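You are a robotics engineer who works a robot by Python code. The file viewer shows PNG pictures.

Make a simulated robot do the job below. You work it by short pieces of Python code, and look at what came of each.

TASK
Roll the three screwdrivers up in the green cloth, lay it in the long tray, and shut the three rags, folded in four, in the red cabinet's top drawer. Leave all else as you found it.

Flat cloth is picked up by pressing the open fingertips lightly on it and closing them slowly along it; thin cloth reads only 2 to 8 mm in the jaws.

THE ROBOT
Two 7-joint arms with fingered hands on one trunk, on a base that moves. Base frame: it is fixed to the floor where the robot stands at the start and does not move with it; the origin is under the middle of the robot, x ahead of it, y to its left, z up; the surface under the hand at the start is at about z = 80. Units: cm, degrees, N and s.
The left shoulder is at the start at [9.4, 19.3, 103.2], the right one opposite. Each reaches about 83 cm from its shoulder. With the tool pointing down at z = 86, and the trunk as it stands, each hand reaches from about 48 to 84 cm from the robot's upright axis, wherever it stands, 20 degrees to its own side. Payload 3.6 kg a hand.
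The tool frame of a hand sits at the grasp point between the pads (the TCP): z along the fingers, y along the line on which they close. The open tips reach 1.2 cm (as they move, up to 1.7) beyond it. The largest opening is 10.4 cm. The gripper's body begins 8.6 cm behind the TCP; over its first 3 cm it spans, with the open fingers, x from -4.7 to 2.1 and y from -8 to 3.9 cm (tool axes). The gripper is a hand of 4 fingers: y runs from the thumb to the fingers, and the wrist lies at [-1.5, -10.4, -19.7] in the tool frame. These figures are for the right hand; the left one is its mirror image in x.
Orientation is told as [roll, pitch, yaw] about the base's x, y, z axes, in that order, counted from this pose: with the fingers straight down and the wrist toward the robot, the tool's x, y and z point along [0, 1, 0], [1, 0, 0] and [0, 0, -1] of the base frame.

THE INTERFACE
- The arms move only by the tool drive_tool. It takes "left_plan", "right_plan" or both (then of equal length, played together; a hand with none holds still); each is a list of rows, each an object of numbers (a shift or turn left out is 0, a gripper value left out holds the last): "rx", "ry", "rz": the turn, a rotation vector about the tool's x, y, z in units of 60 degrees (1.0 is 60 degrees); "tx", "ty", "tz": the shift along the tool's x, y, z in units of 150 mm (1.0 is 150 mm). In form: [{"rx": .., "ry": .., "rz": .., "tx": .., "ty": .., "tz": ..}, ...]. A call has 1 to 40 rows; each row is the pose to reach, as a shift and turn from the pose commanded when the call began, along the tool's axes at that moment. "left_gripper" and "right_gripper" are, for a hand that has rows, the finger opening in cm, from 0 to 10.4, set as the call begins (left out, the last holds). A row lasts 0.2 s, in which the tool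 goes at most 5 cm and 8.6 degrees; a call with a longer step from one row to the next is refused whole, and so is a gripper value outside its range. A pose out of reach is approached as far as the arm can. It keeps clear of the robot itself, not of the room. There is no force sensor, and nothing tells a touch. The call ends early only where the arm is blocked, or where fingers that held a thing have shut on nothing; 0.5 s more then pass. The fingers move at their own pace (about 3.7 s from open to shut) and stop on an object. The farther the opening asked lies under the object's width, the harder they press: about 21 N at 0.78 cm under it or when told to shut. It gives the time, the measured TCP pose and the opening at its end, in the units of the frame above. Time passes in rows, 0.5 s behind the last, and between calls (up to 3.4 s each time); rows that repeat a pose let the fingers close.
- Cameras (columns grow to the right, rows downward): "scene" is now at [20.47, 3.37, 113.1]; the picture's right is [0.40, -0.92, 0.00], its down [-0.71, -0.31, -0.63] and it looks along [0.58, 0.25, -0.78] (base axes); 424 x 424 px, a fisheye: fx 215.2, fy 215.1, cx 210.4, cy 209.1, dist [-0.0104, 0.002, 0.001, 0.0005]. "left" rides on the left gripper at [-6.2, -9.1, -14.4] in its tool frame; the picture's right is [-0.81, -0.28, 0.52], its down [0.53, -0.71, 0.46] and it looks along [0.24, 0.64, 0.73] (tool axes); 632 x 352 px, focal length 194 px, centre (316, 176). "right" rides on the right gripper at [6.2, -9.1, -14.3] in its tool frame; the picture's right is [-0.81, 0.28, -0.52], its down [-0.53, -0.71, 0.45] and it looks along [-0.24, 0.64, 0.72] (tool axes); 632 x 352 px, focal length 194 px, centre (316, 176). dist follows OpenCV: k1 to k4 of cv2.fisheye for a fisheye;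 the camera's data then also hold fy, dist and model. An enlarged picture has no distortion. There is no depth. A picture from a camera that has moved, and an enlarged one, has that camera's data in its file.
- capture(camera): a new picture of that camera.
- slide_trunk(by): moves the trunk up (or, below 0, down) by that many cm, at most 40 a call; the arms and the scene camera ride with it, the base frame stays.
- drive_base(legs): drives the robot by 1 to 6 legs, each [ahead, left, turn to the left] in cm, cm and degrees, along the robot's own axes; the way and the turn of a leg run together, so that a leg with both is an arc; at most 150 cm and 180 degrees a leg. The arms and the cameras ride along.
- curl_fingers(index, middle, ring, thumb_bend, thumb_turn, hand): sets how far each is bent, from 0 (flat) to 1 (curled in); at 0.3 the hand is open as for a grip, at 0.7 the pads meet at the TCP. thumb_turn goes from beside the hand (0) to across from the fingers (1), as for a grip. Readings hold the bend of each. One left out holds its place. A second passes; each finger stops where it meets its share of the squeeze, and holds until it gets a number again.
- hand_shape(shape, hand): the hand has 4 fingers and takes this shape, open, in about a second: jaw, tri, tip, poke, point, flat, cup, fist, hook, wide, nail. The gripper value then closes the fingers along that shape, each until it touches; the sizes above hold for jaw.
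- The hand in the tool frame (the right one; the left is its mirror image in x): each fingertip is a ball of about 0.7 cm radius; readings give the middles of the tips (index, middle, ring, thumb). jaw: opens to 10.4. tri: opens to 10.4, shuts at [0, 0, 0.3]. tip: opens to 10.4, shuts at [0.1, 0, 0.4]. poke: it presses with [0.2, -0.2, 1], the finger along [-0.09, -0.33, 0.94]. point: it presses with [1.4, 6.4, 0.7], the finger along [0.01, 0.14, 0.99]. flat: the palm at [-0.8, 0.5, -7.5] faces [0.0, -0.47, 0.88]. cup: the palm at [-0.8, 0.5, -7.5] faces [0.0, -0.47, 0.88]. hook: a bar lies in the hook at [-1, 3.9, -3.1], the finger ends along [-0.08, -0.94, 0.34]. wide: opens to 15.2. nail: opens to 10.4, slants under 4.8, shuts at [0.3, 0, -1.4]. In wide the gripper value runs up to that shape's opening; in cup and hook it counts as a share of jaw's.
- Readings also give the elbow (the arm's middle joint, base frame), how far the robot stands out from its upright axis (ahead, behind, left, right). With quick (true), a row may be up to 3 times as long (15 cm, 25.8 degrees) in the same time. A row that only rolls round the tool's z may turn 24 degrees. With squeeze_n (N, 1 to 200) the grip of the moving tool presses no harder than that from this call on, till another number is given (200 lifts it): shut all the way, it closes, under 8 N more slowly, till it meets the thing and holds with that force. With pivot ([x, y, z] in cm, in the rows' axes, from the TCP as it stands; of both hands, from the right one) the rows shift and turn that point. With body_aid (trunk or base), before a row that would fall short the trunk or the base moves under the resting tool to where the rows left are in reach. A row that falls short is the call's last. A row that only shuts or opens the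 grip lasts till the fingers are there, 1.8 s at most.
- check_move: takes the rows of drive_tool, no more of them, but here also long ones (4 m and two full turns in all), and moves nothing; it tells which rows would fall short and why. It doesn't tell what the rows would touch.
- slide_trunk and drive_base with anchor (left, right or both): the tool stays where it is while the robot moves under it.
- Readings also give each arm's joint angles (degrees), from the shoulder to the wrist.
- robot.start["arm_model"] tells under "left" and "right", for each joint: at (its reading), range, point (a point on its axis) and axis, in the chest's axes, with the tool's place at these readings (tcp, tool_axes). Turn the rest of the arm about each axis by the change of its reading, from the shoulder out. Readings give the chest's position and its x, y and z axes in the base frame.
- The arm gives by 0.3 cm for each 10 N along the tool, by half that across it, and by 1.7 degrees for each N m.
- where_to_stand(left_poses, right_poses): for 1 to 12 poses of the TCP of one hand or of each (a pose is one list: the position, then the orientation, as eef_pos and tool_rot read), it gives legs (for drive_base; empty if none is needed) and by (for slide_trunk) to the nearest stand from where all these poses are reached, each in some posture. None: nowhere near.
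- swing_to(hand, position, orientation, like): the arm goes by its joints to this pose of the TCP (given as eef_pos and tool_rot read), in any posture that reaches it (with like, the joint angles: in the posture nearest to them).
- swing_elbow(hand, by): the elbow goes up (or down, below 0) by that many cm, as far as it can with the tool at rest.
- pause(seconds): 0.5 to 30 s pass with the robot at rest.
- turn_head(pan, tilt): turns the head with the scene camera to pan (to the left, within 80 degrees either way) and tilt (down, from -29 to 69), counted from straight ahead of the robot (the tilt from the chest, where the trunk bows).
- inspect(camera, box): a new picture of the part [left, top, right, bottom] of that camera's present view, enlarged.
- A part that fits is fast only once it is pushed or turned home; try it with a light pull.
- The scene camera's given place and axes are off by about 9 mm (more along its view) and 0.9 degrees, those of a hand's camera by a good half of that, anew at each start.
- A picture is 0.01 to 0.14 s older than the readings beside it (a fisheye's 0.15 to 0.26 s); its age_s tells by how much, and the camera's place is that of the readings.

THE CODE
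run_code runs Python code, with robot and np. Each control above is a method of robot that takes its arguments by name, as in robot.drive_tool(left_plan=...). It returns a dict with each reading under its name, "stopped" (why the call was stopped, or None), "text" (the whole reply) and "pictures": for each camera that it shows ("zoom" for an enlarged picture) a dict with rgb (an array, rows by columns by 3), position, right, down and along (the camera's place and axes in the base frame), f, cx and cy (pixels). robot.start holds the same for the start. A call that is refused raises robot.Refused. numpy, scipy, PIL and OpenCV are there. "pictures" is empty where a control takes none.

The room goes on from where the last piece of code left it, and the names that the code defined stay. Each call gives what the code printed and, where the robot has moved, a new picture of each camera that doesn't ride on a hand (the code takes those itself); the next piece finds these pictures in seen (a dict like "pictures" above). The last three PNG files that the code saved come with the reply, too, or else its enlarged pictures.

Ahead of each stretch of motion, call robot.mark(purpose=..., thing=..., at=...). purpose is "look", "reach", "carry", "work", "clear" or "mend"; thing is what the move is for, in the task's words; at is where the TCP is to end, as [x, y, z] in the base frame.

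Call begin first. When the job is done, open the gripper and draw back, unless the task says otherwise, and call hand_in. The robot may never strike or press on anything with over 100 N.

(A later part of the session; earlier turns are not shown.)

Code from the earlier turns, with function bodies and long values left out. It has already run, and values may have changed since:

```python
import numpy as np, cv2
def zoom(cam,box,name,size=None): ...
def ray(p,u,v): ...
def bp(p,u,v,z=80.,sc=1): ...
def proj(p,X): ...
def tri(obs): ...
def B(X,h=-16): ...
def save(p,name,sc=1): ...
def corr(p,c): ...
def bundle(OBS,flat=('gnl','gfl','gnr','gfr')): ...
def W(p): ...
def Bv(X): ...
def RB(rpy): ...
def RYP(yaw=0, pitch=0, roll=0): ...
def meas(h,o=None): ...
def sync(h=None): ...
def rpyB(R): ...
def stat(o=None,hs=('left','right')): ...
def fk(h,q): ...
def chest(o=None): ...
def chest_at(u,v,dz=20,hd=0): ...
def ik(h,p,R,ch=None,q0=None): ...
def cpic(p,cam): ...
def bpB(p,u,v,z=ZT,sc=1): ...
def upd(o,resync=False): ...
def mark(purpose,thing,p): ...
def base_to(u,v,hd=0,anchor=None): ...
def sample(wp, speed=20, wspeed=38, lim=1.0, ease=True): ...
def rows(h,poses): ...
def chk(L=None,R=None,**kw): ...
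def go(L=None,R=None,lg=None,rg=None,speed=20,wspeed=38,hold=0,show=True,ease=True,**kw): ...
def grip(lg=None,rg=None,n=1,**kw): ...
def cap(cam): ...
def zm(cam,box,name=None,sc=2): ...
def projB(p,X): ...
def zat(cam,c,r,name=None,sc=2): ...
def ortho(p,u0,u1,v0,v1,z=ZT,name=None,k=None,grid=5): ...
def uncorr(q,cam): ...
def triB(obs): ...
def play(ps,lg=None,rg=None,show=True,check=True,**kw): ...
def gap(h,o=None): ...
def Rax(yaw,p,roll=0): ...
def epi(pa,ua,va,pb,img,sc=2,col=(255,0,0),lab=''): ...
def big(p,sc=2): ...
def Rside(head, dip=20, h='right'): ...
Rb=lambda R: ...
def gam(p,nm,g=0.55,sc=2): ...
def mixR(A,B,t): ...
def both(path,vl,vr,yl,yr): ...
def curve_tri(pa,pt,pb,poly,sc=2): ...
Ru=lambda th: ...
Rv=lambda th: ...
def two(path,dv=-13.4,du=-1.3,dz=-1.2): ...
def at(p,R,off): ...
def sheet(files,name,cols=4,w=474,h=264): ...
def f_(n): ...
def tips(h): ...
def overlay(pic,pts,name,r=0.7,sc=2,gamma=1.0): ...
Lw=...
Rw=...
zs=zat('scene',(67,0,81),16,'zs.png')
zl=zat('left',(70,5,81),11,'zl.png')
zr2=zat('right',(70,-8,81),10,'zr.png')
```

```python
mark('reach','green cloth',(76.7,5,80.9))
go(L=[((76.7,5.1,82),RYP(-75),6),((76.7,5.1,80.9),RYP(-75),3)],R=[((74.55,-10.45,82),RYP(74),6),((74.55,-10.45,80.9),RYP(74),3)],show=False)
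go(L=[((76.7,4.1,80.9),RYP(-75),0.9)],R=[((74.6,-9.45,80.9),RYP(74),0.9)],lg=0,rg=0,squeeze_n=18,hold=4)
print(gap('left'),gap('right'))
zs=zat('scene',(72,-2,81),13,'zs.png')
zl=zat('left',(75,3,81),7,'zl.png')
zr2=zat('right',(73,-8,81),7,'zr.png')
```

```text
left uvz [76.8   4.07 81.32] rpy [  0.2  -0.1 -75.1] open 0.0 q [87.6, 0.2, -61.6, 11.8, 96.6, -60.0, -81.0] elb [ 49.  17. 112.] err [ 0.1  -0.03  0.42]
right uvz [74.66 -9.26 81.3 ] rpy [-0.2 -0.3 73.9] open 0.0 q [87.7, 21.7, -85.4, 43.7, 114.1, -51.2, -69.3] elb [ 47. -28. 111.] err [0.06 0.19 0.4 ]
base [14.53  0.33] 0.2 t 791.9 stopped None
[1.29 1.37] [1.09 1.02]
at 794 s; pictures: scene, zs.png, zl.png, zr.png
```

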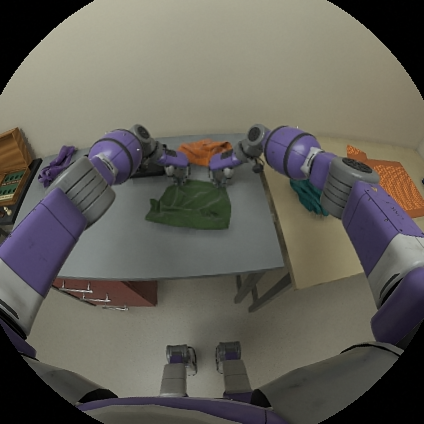

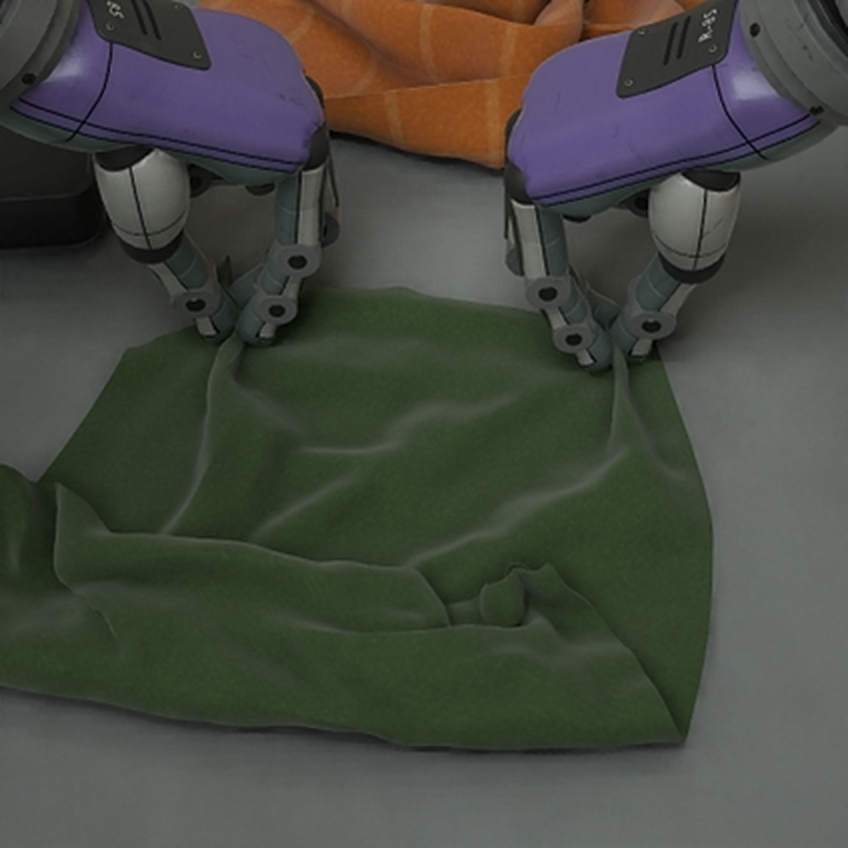

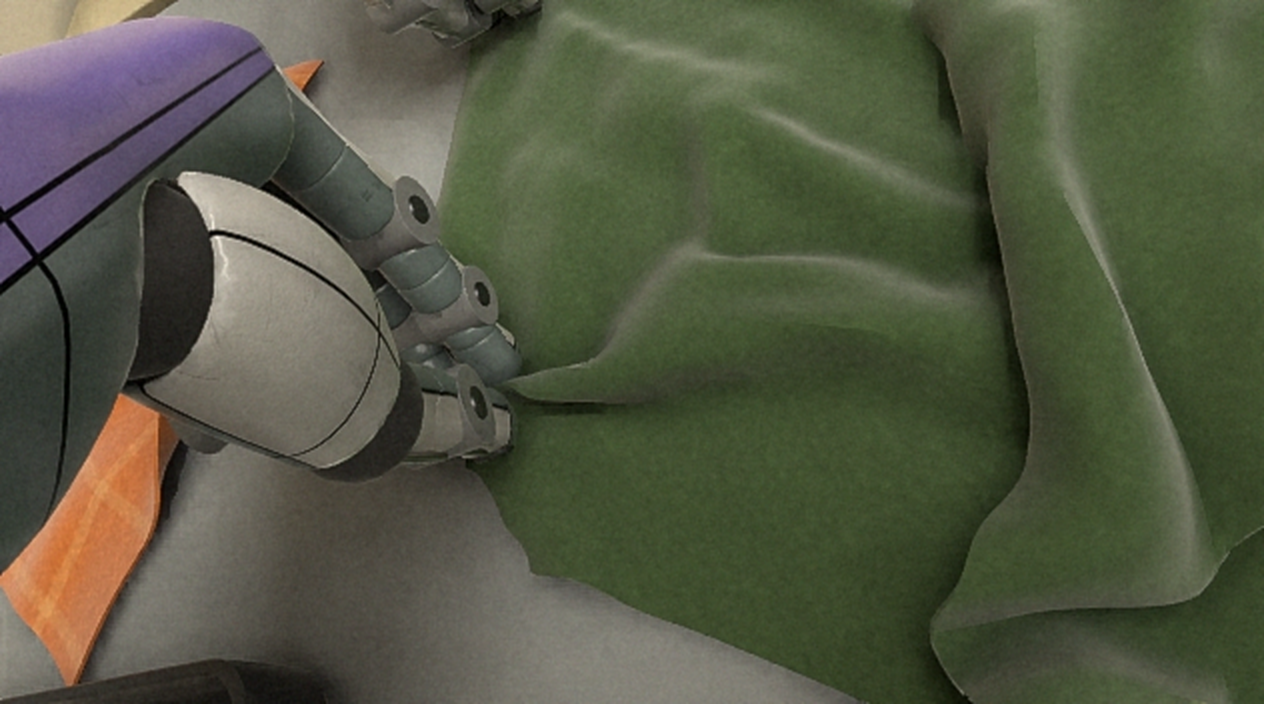

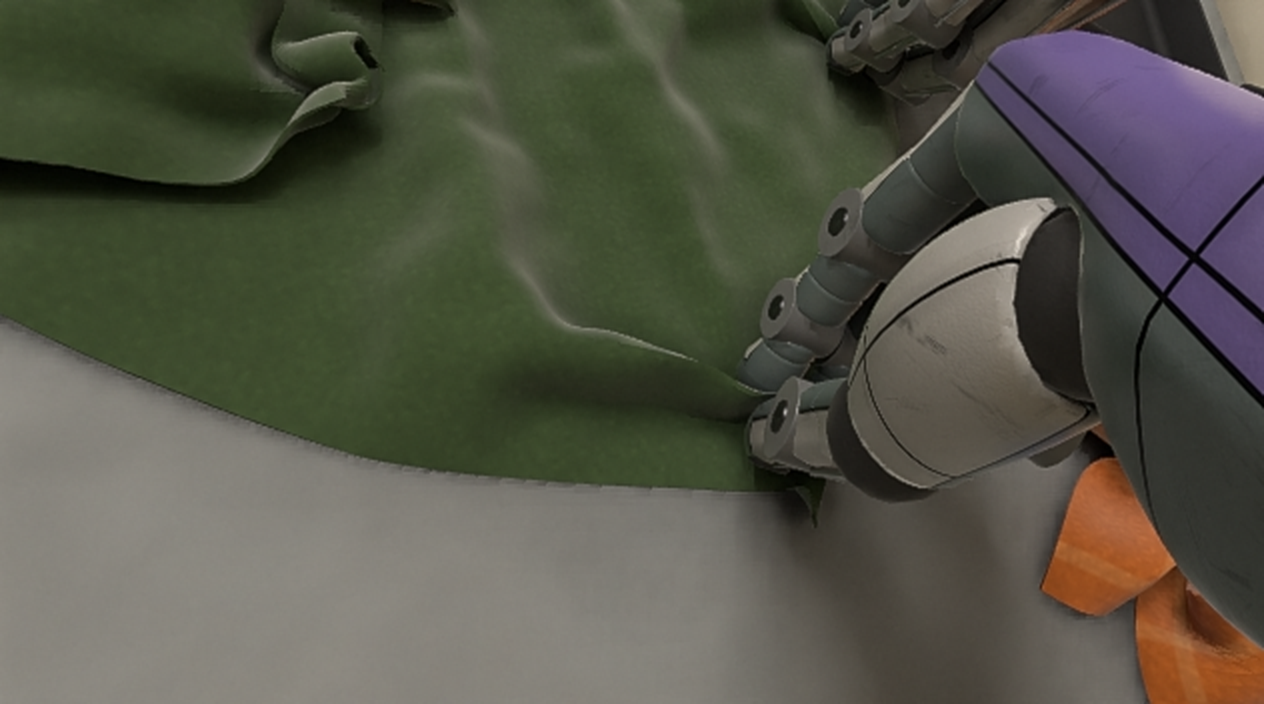

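```python
mark('work','green cloth',(52.5,7.9,82.3))
P=[(75.2,85.5,-4,8),(70.5,90.3,-12,10),(63.8,91.5,-22,10),(57.5,88.3,-33,10),(53.8,84.3,-42,8),(52.3,82.4,-46,5)]
Lw=[((u,4.2+(76.7-u)*0.165,z),Rv(t)@RYP(-77),s) for u,z,t,s in P]
Rw=[((u-2.1,-9.5+(76.7-u)*0.165,z),Rv(t)@RYP(74),s) for u,z,t,s in P]
go(L=Lw,R=Rw)
print(gap('left'),gap('right'))
zs=zat('scene',(58,2,81),15,'zs.png')
zl=zat('left',(57,6,82),10,'zl.png')
zr2=zat('right',(55,-3,82),10,'zr.png')
```

```text
left uvz [52.34  8.29 82.35] rpy [ 45.1  -9.4 -80.6] open 0.0 q [26.5, 52.5, -56.4, 125.1, -13.7, -26.8, -1.0] elb [ 23.  43. 102.] err [ 0.04  0.06 -0.05]
right uvz [50.14 -5.26 82.36] rpy [-44.8 -11.3  78.8] open 0.0 q [44.7, 53.5, -83.3, 127.0, -35.4, -38.5, 27.3] elb [ 28. -42. 104.] err [-0.06  0.21 -0.04]
base [14.53  0.33] 0.2 t 799.1 stopped None
[1.21 1.37] [1.09 1.02]
at 801 s; pictures: scene, zs.png, zl.png, zr.png
```

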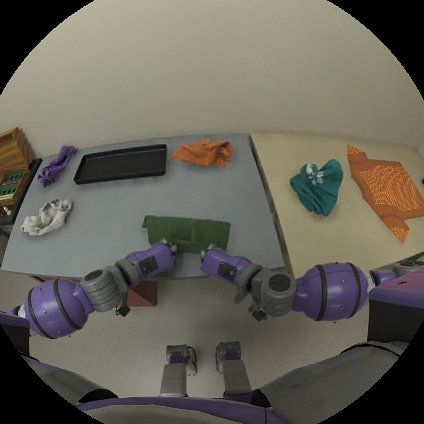

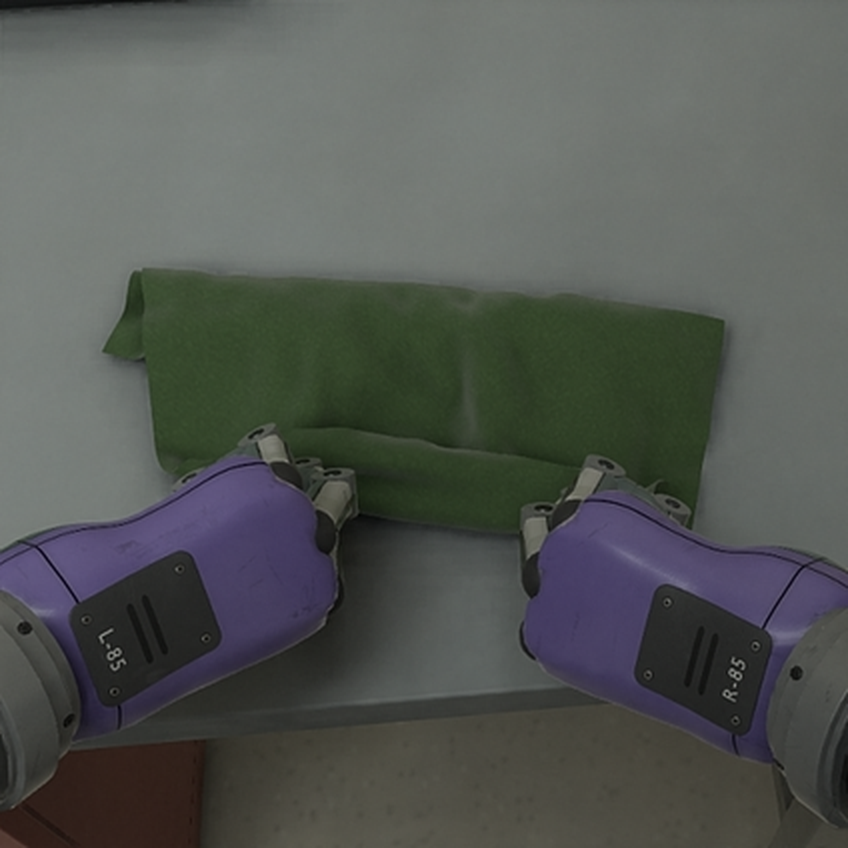

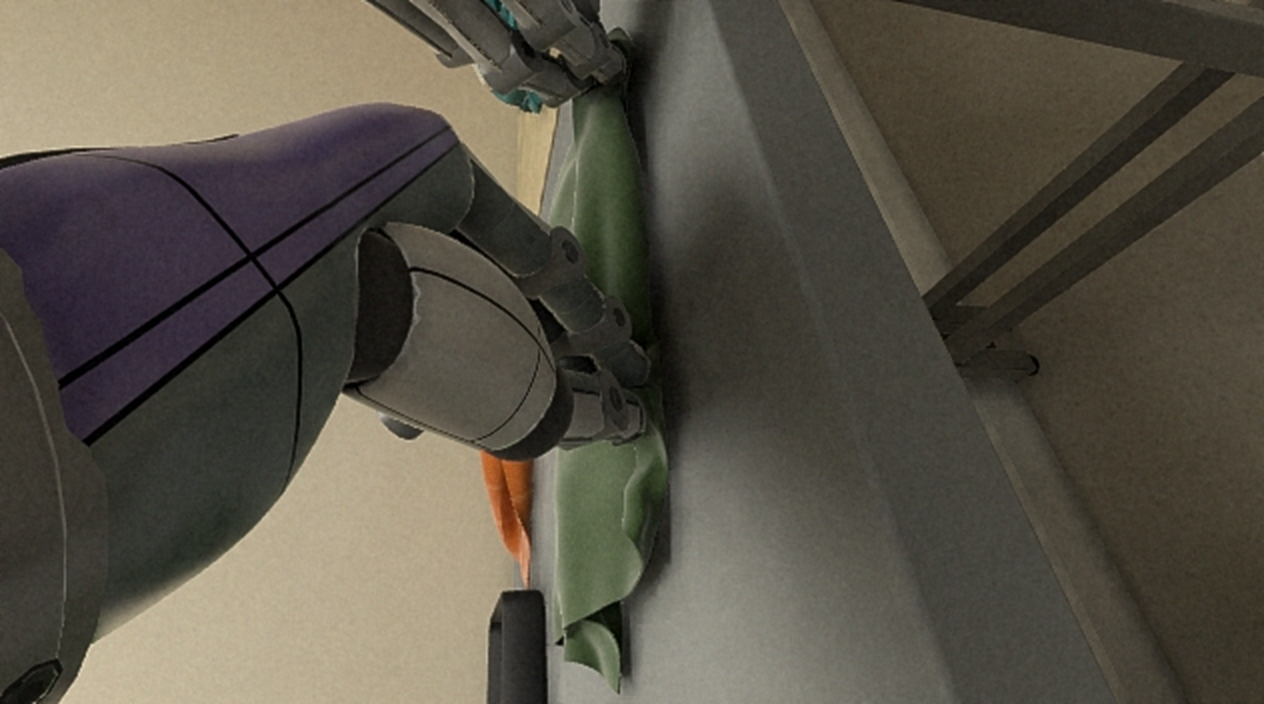

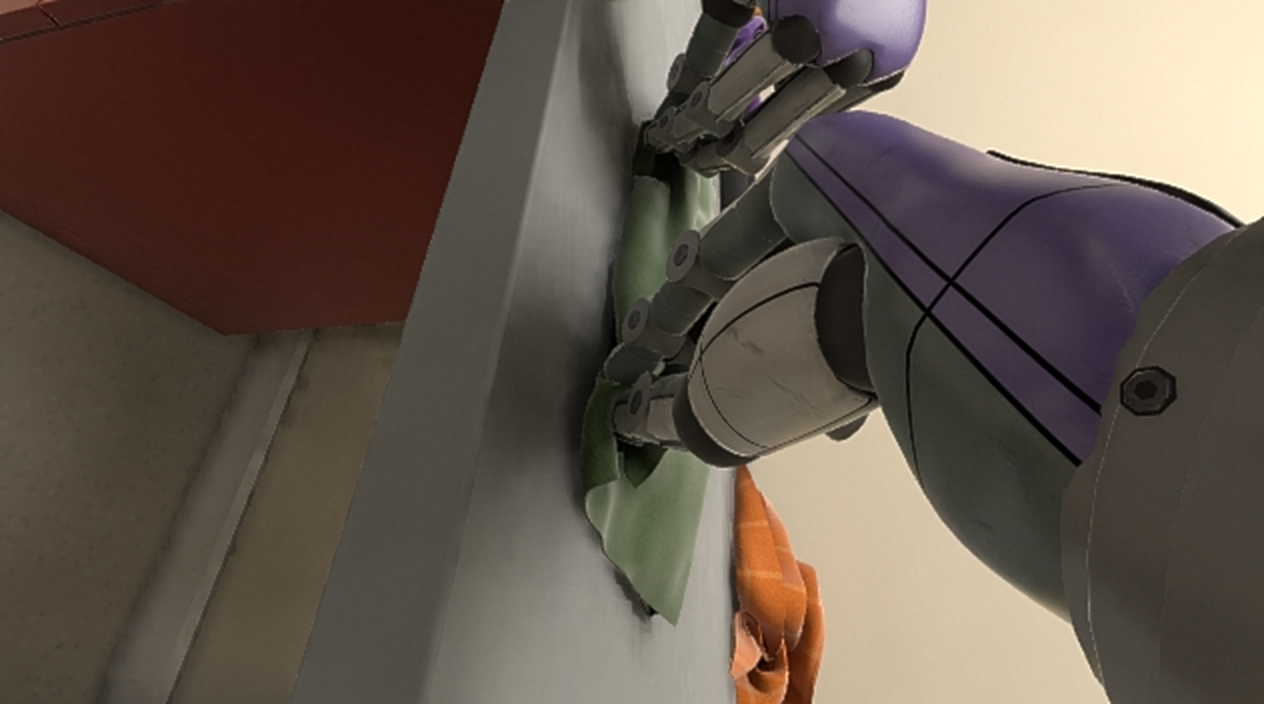

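```python
mark('clear','green cloth',(52,8,86))
go(L=[((52.1,8.7,82.3),Rv(-46)@RYP(-77),1)],R=[((50.0,-5.9,82.3),Rv(-46)@RYP(74),1)],lg=2.8,rg=2.8,squeeze_n=200,hold=3,show=False)
mark('reach','green cloth roll',(60,14,88))
go(L=[((50.6,9.3,84),Rv(-44)@RYP(-77),7),((53,13,88),Rv(-20)@RYP(-55),14),((58,17,90),RYP(-15),14)],
   R=[((48.5,-6.4,84),Rv(-44)@RYP(74),7),((50.5,-10,88),Rv(-20)@RYP(52),14),((55,-14,90),RYP(5),14)],lg=6,rg=6)
zs=zat('scene',(57,2,81),15,'zs.png')
zl=zat('left',(58,8,82),10,'zl.png')
zr2=zat('right',(56,-4,82),10,'zr.png')
```

```text
left uvz [58.06 17.04 89.99] rpy [ -0.4   0.2 -14.9] open 5.8 q [46.8, 53.3, -41.9, 127.8, 33.3, -72.8, 41.7] elb [ 30.  43. 106.] err [ 0.06  0.04 -0.01]
right uvz [ 54.96 -13.87  89.95] rpy [0.1 0.  5.1] open 5.83 q [59.6, 54.3, -62.9, 135.0, 23.6, -81.6, 66.9] elb [ 33. -43. 108.] err [-0.04  0.13 -0.05]
base [14.52  0.33] 0.2 t 806.5 stopped None
at 806 s; pictures: scene, zs.png, zl.png, zr.png
```

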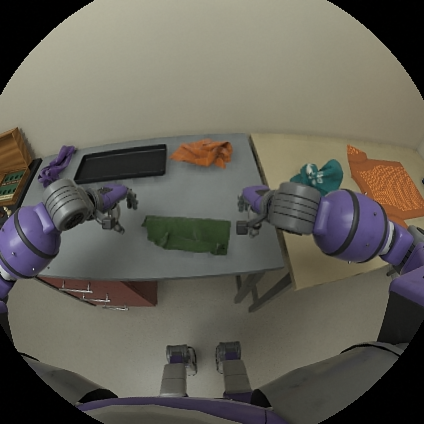

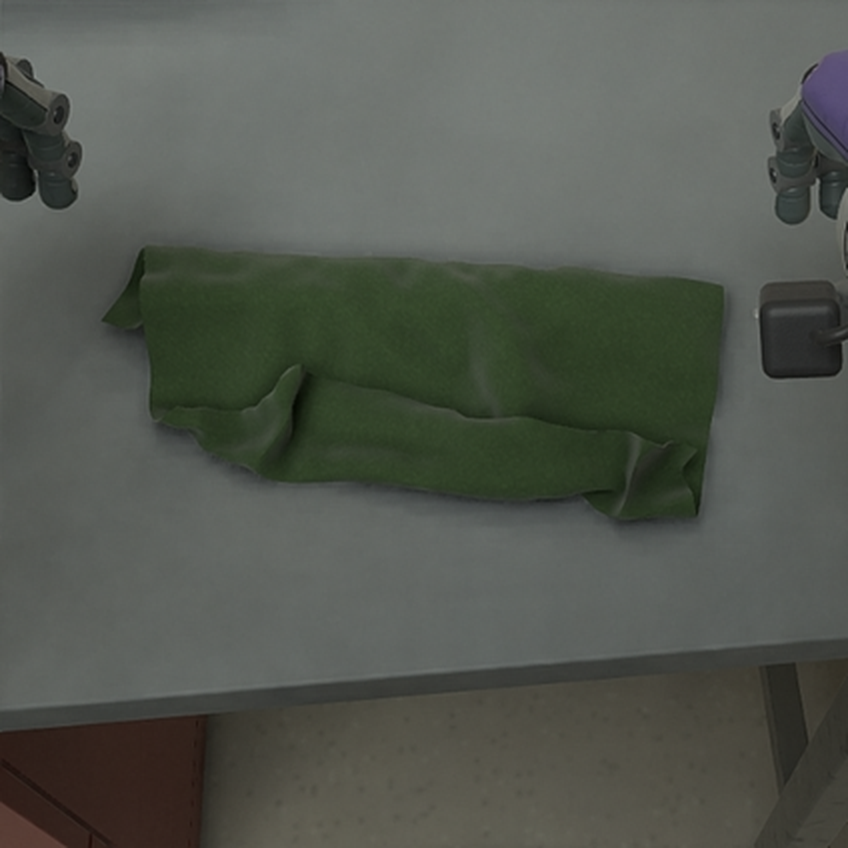

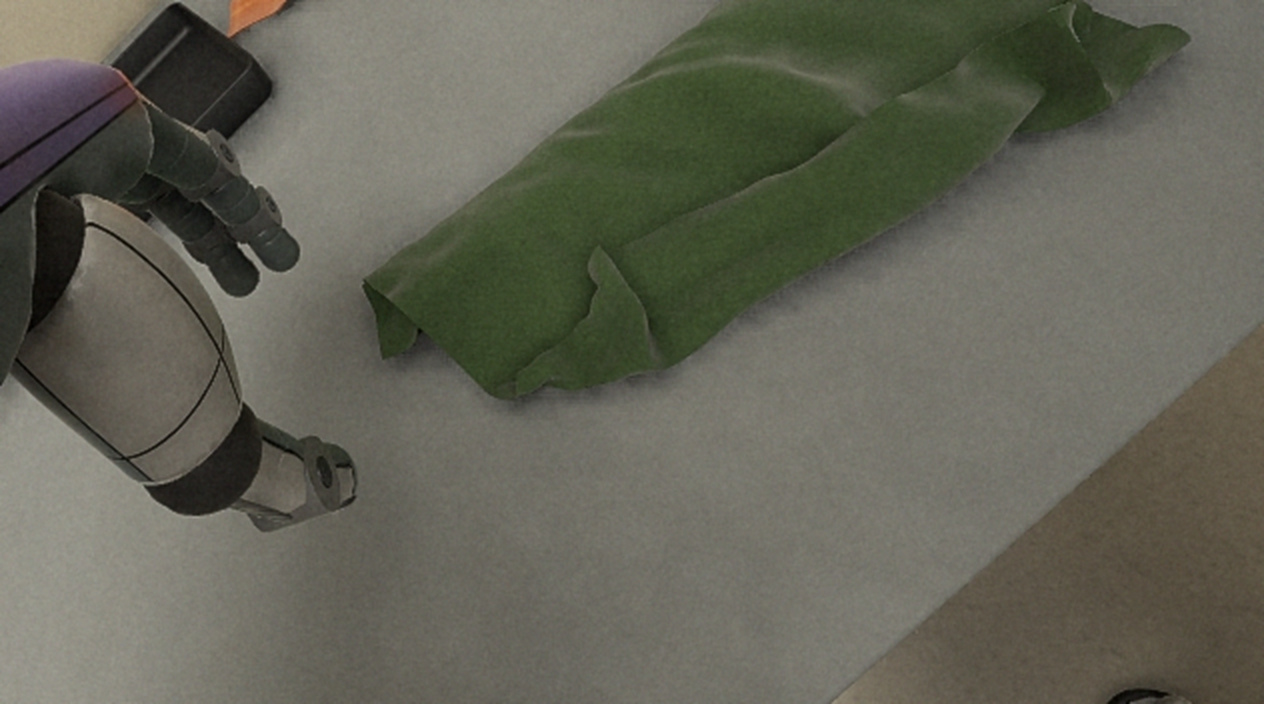

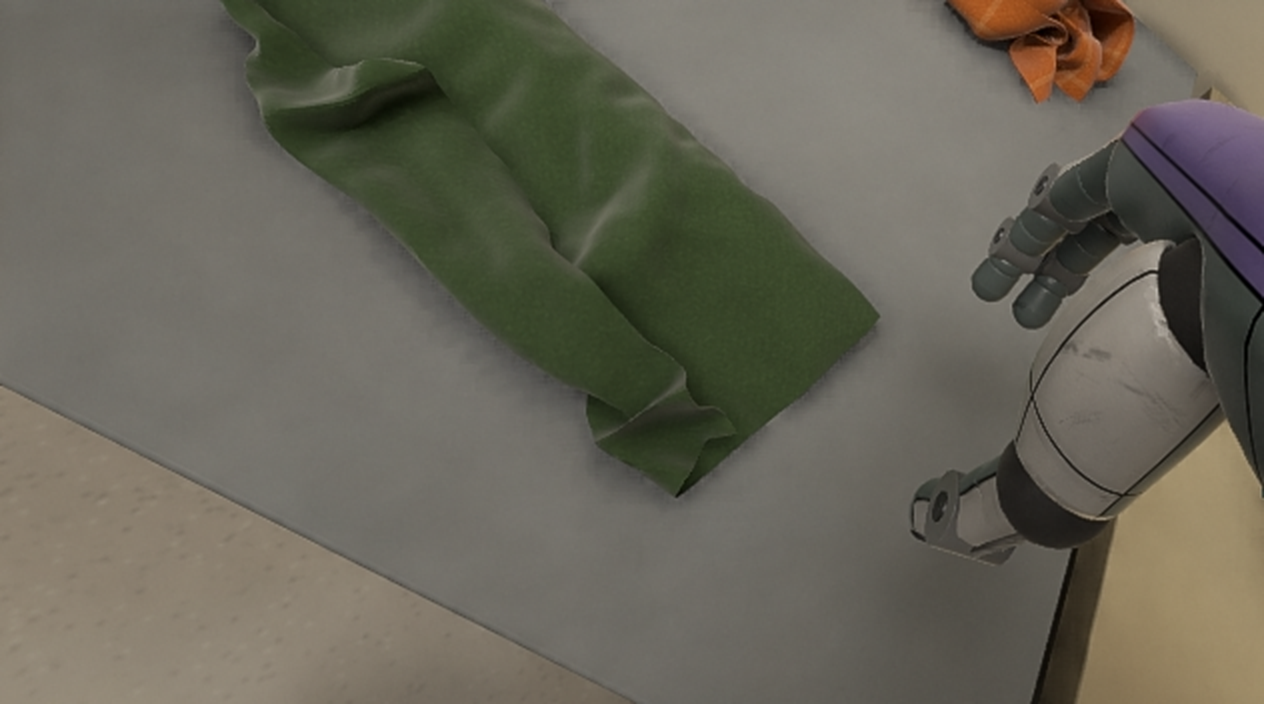

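```python
ortho(zs,47,67,-14,18,z=81.0,name='o1.png',grid=2)
zl2=zat('left',(59,12,81),5,'zl.png'); gam(zl2,'zl.png',0.7)
zr3=zat('right',(57,-8,81),6,'zr.png'); gam(zr3,'zr.png',0.7)
print('L far',triB([(zs,145,247,2),(zl,364,283,2)]),'L inner',triB([(zs,101,321,2),(zl,385,358,2)]),'L tail',triB([(zs,153,418,2),(zl,503,399,2)]))
print('R far',triB([(zs,723,286,2),(zr2,880,318,2)]),'R tail',triB([(zs,698,517,2),(zr2,678,497,2)]))
```

```text
L far (array([63.18, 14.03, 82.37]), [0.02, 0.02]) L inner (array([59.61, 15.48, 82.48]), [0.04, 0.04]) L tail (array([55.66, 13.24, 81.24]), [0.08, 0.08])
R far (array([ 60.97, -10.99,  79.74]), [0.06, 0.06]) R tail (array([49.94, -8.48, 80.62]), [0.02, 0.02])
at 806 s; pictures: o1.png, zl.png, zr.png
```

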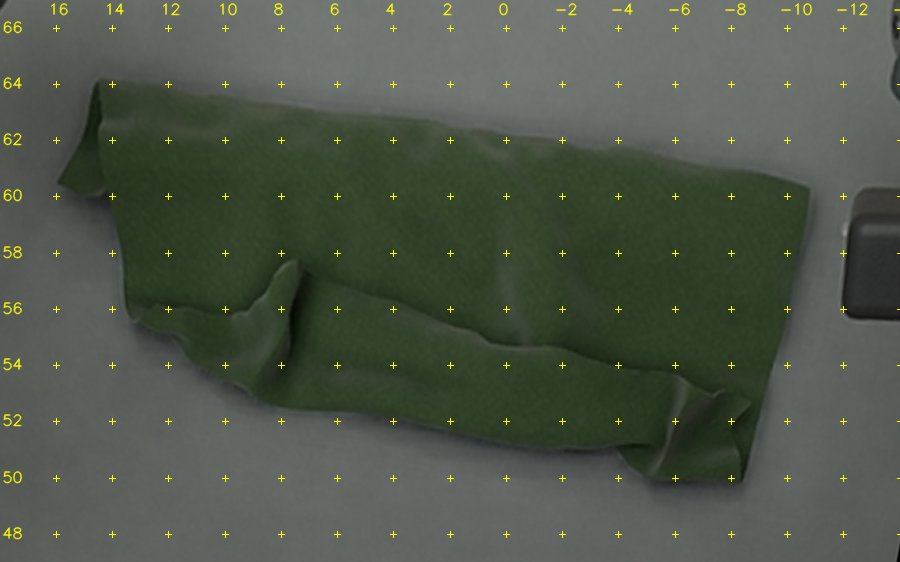

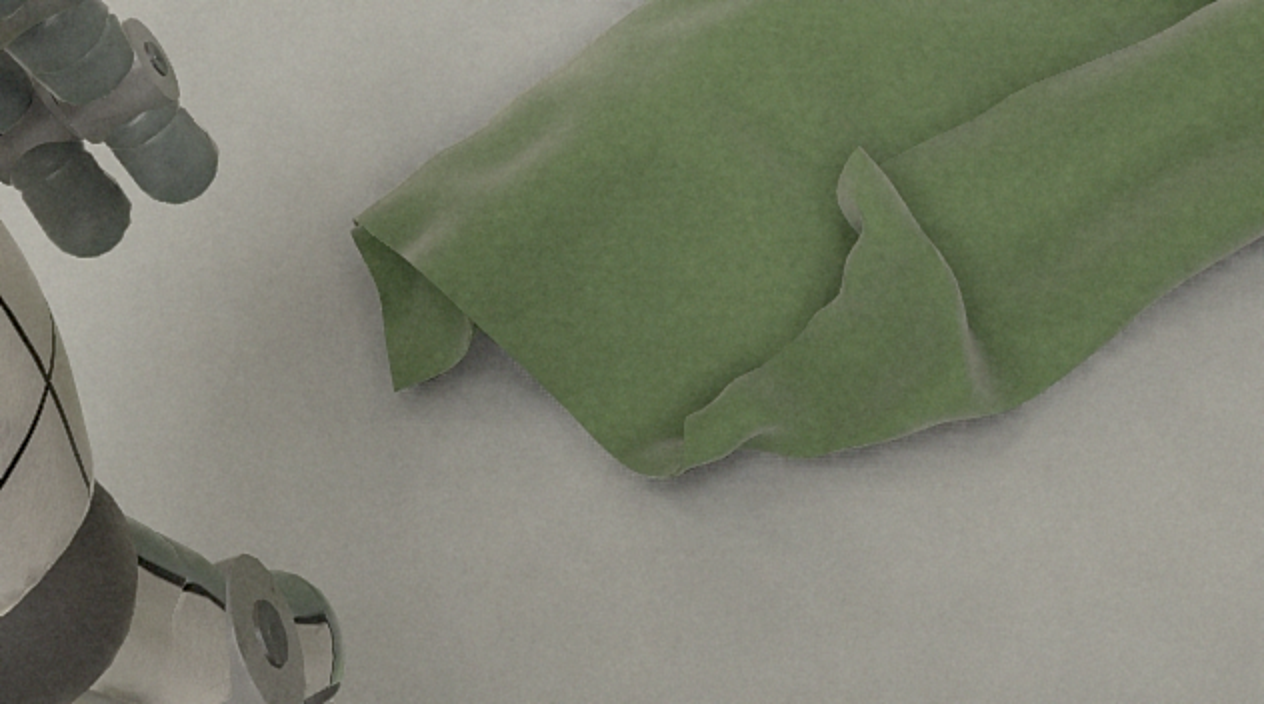

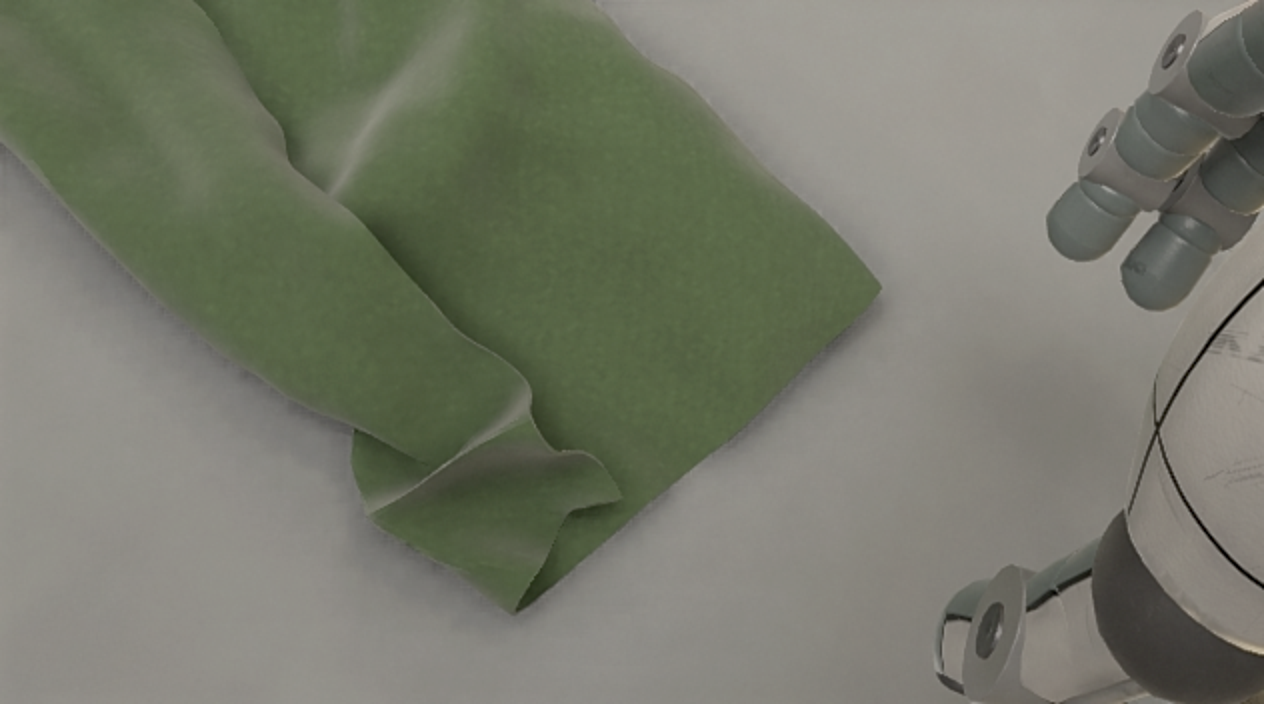

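```python
print(np.round(bpB(zr3,760,165,81.3,2),2),np.round(bpB(zr3,670,72,81.5,2),2))
mark('reach','green cloth roll',(61.5,12.7,81.5))
go(L=[((61.2,13.3,86),RYP(-7),12),((61.5,12.7,83.3),RYP(-6.5),6)],R=[((58.4,-9.6,86),RYP(-5),12),((58.8,-8.9,83.3),RYP(-6.5),6)],lg=5.5)
print(np.round(tips('left'),2),np.round(tips('right'),2))
zl=zat('left',(60,10,81),7,'zl.png')
zr2=zat('right',(57.5,-6,81),7,'zr.png')
zs=zat('scene',(58,2,81),15,'zs.png')
```

```text
[60.84 -6.63 81.3 ] [61.38 -3.61 81.5 ]
left uvz [61.53 12.74 83.25] rpy [ 0.1  0.1 -6.5] open 5.48 q [46.5, 37.9, -48.0, 113.7, 17.0, -73.7, 47.7] elb [ 32.  37. 100.] err [ 0.03  0.04 -0.05]
right uvz [58.79 -8.72 83.25] rpy [ 0.1  0.1 -6.6] open 5.83 q [57.8, 36.5, -67.8, 117.1, 10.9, -86.3, 75.8] elb [ 36. -35. 102.] err [-0.01  0.18 -0.05]
base [14.53  0.33] 0.2 t 808.3 stopped None
[[64.95 11.48 82.83]
 [65.12 13.05 82.93]
 [61.16 15.29 88.78]
 [58.09 13.16 82.95]] [[ 62.59  -8.25  82.89]
 [ 62.37 -10.05  82.89]
 [ 57.79 -11.16  88.73]
 [ 55.03  -8.29  82.93]]
at 808 s; pictures: scene, zl.png, zr.png, zs.png
```

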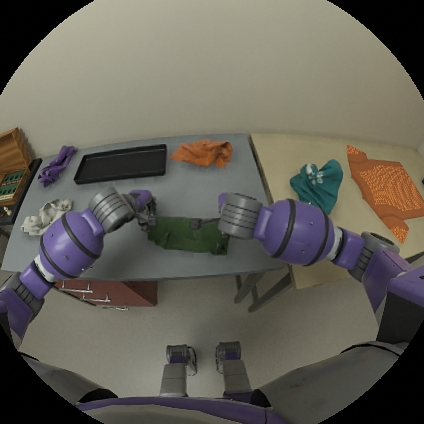

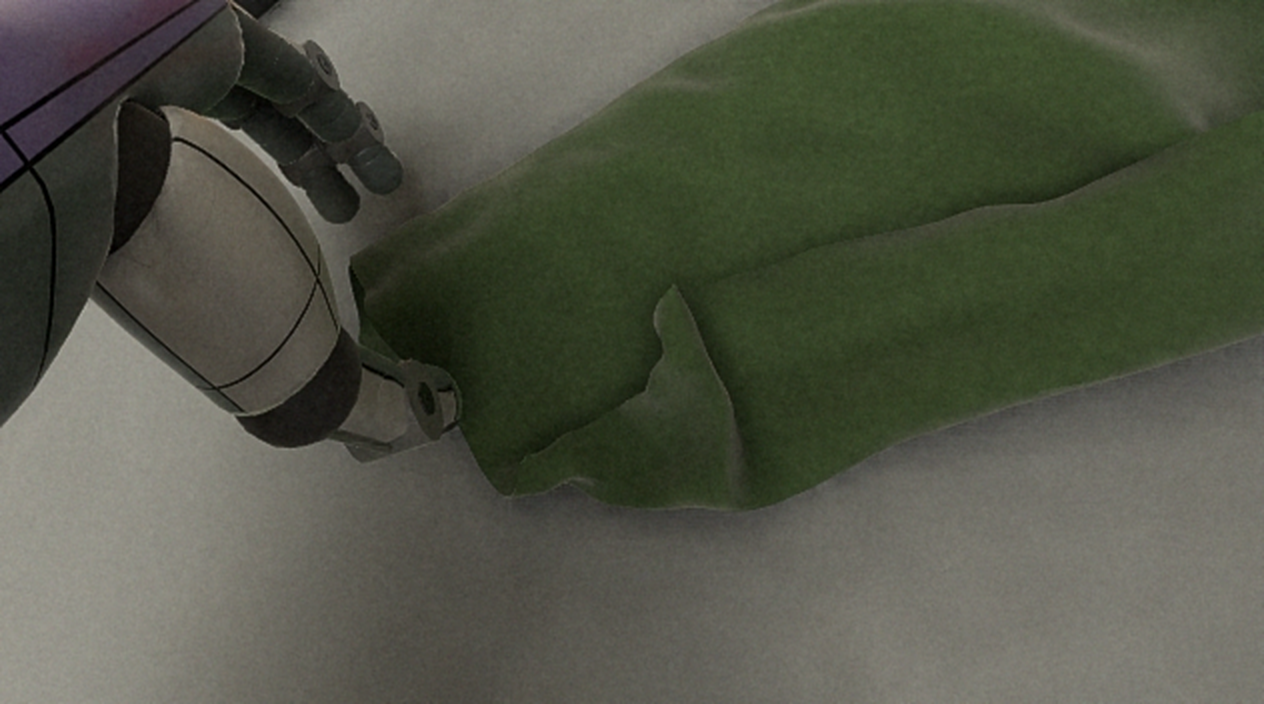

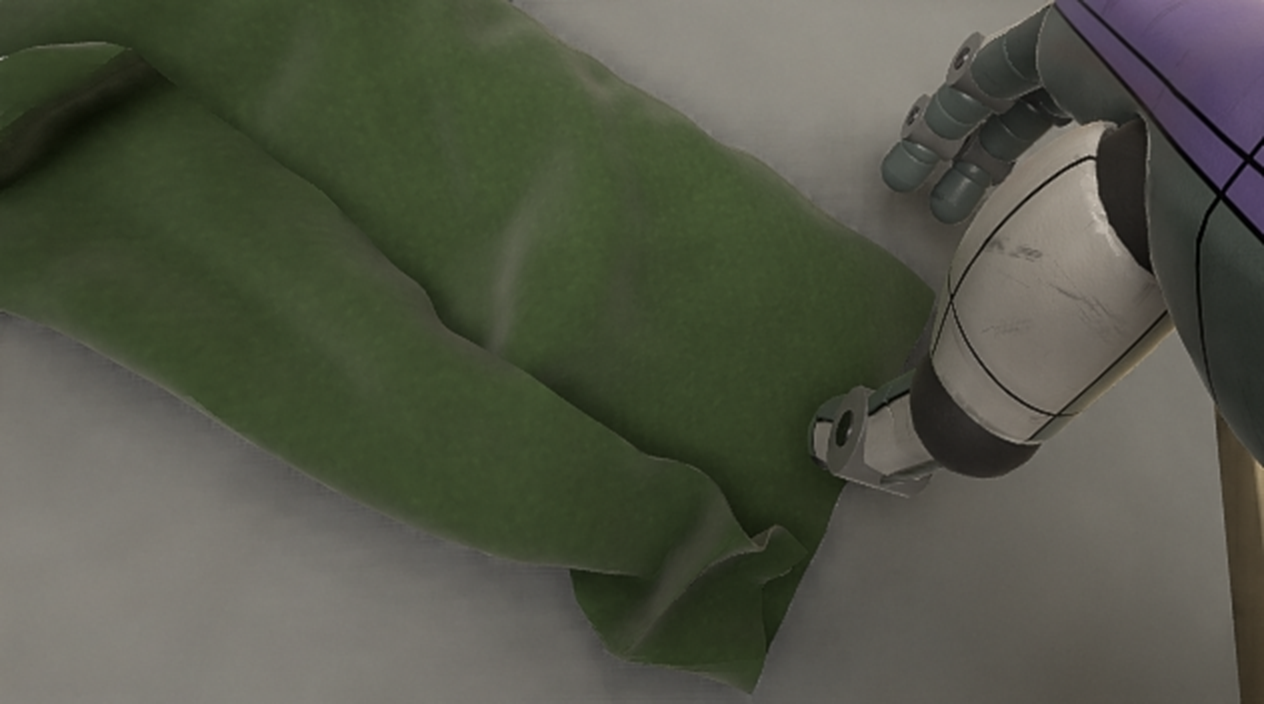

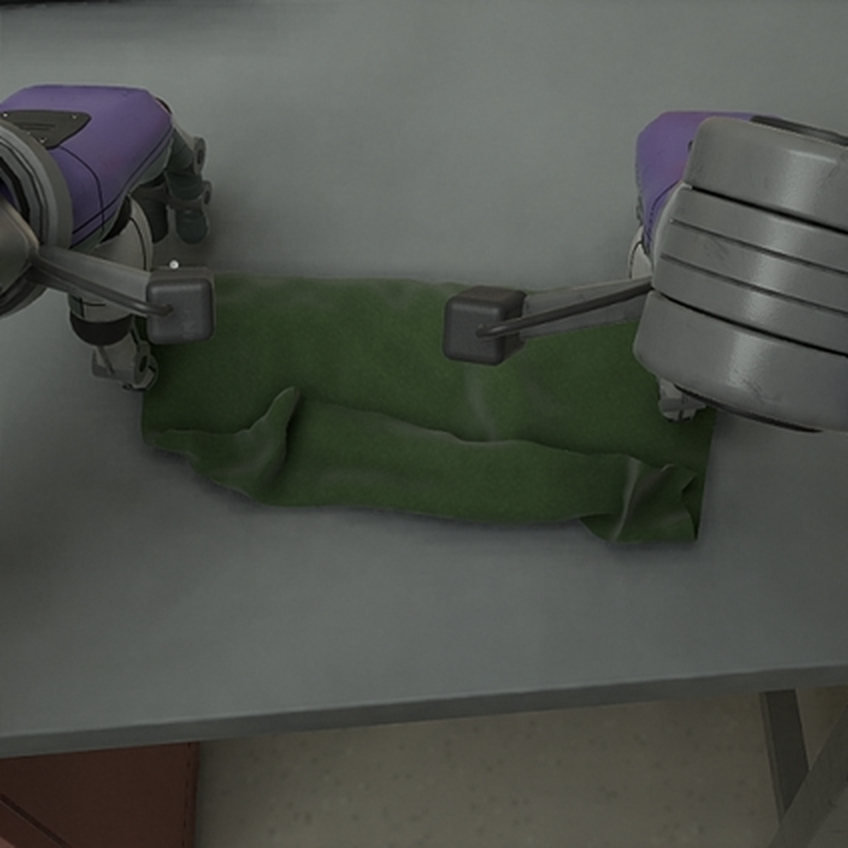

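```python
go(L=[((61.5,12.65,81.5),RYP(1),3)],R=[((58.8,-8.95,81.45),RYP(-6.5),3)],show=False)
grip(lg=0,rg=0,squeeze_n=16)
print(gap('left'),gap('right'))
zl=zat('left',(60,7,81),9,'zl.png')
zr2=zat('right',(58,-3,81),9,'zr.png')
zs=zat('scene',(58,2,81),15,'zs.png')
```

```text
left uvz [61.55 12.68 81.56] rpy [-0.1  0.1  0.7] open 0.0 q [45.1, 35.2, -48.8, 111.4, 11.1, -75.9, 54.5] elb [32. 36. 99.] err [0.05 0.03 0.06]
right uvz [58.77 -8.76 81.48] rpy [ 0.1  0.1 -6.5] open 0.0 q [57.3, 36.5, -69.7, 114.7, 9.6, -83.4, 77.1] elb [ 36. -35. 102.] err [-0.03  0.19  0.03]
base [14.53  0.33] 0.2 t 812.7 stopped None
[1.19 1.24] [0.98 1.  ]
at 815 s; pictures: scene, zl.png, zr.png, zs.png
```

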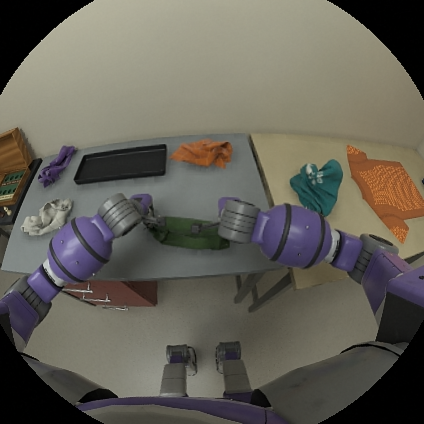

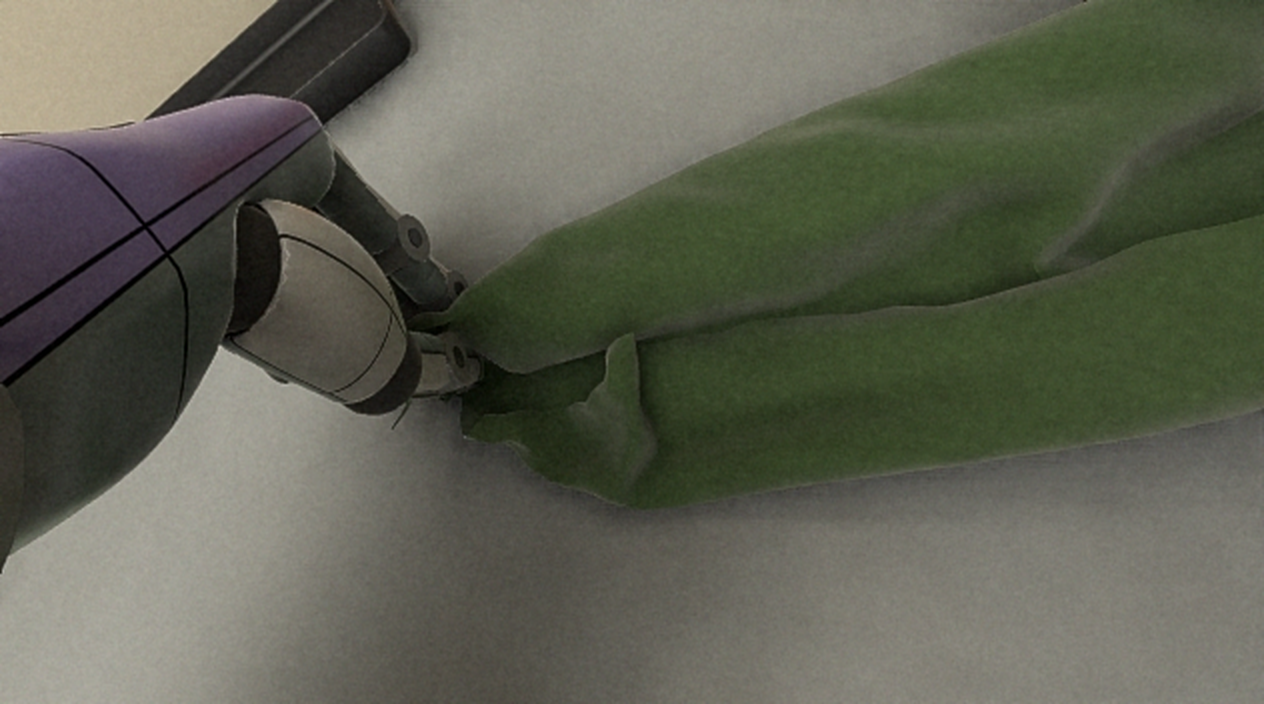

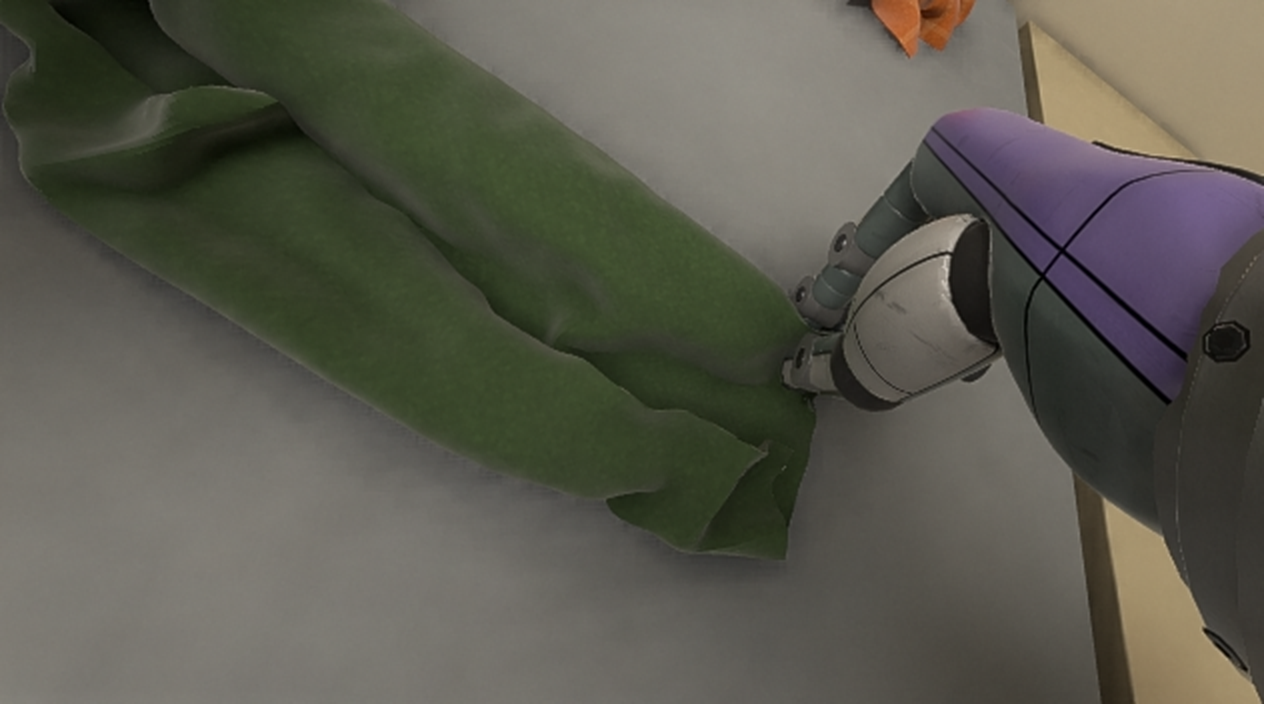

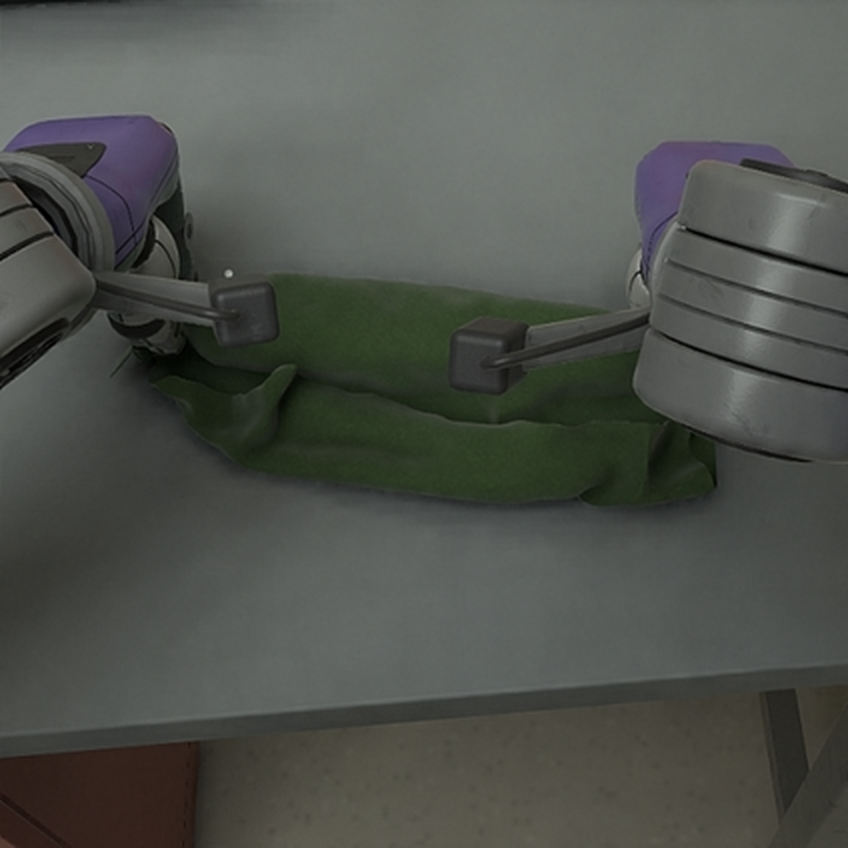

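```python
mark('carry','green cloth roll',(90.5,27,82.5))
go(L=[((62,12.6,85),RYP(0),4)],R=[((59.3,-8.7,85),RYP(-6.5),4)])
print(gap('left'),gap('right'))
zl=zat('left',(60,5,83),10,'zl.png')
zr2=zat('right',(59,-1,83),10,'zr.png')
zs=zat('scene',(59,2,83),15,'zs.png')
```

```text
left uvz [62.07 12.68 84.98] rpy [-0.1  0.1  0.2] open 0.0 q [47.8, 35.5, -46.9, 114.9, 14.6, -80.8, 52.7] elb [ 33.  36. 100.] err [ 0.07  0.08 -0.02]
right uvz [59.28 -8.54 84.94] rpy [ 0.1  0.1 -6.5] open 0.0 q [59.8, 36.3, -67.1, 118.3, 13.1, -88.4, 75.2] elb [ 37. -35. 103.] err [-0.02  0.16 -0.06]
base [14.53  0.33] 0.2 t 817.0 stopped None
[1.4  0.96] [1.06 0.92]
at 819 s; pictures: scene, zl.png, zr.png, zs.png
```

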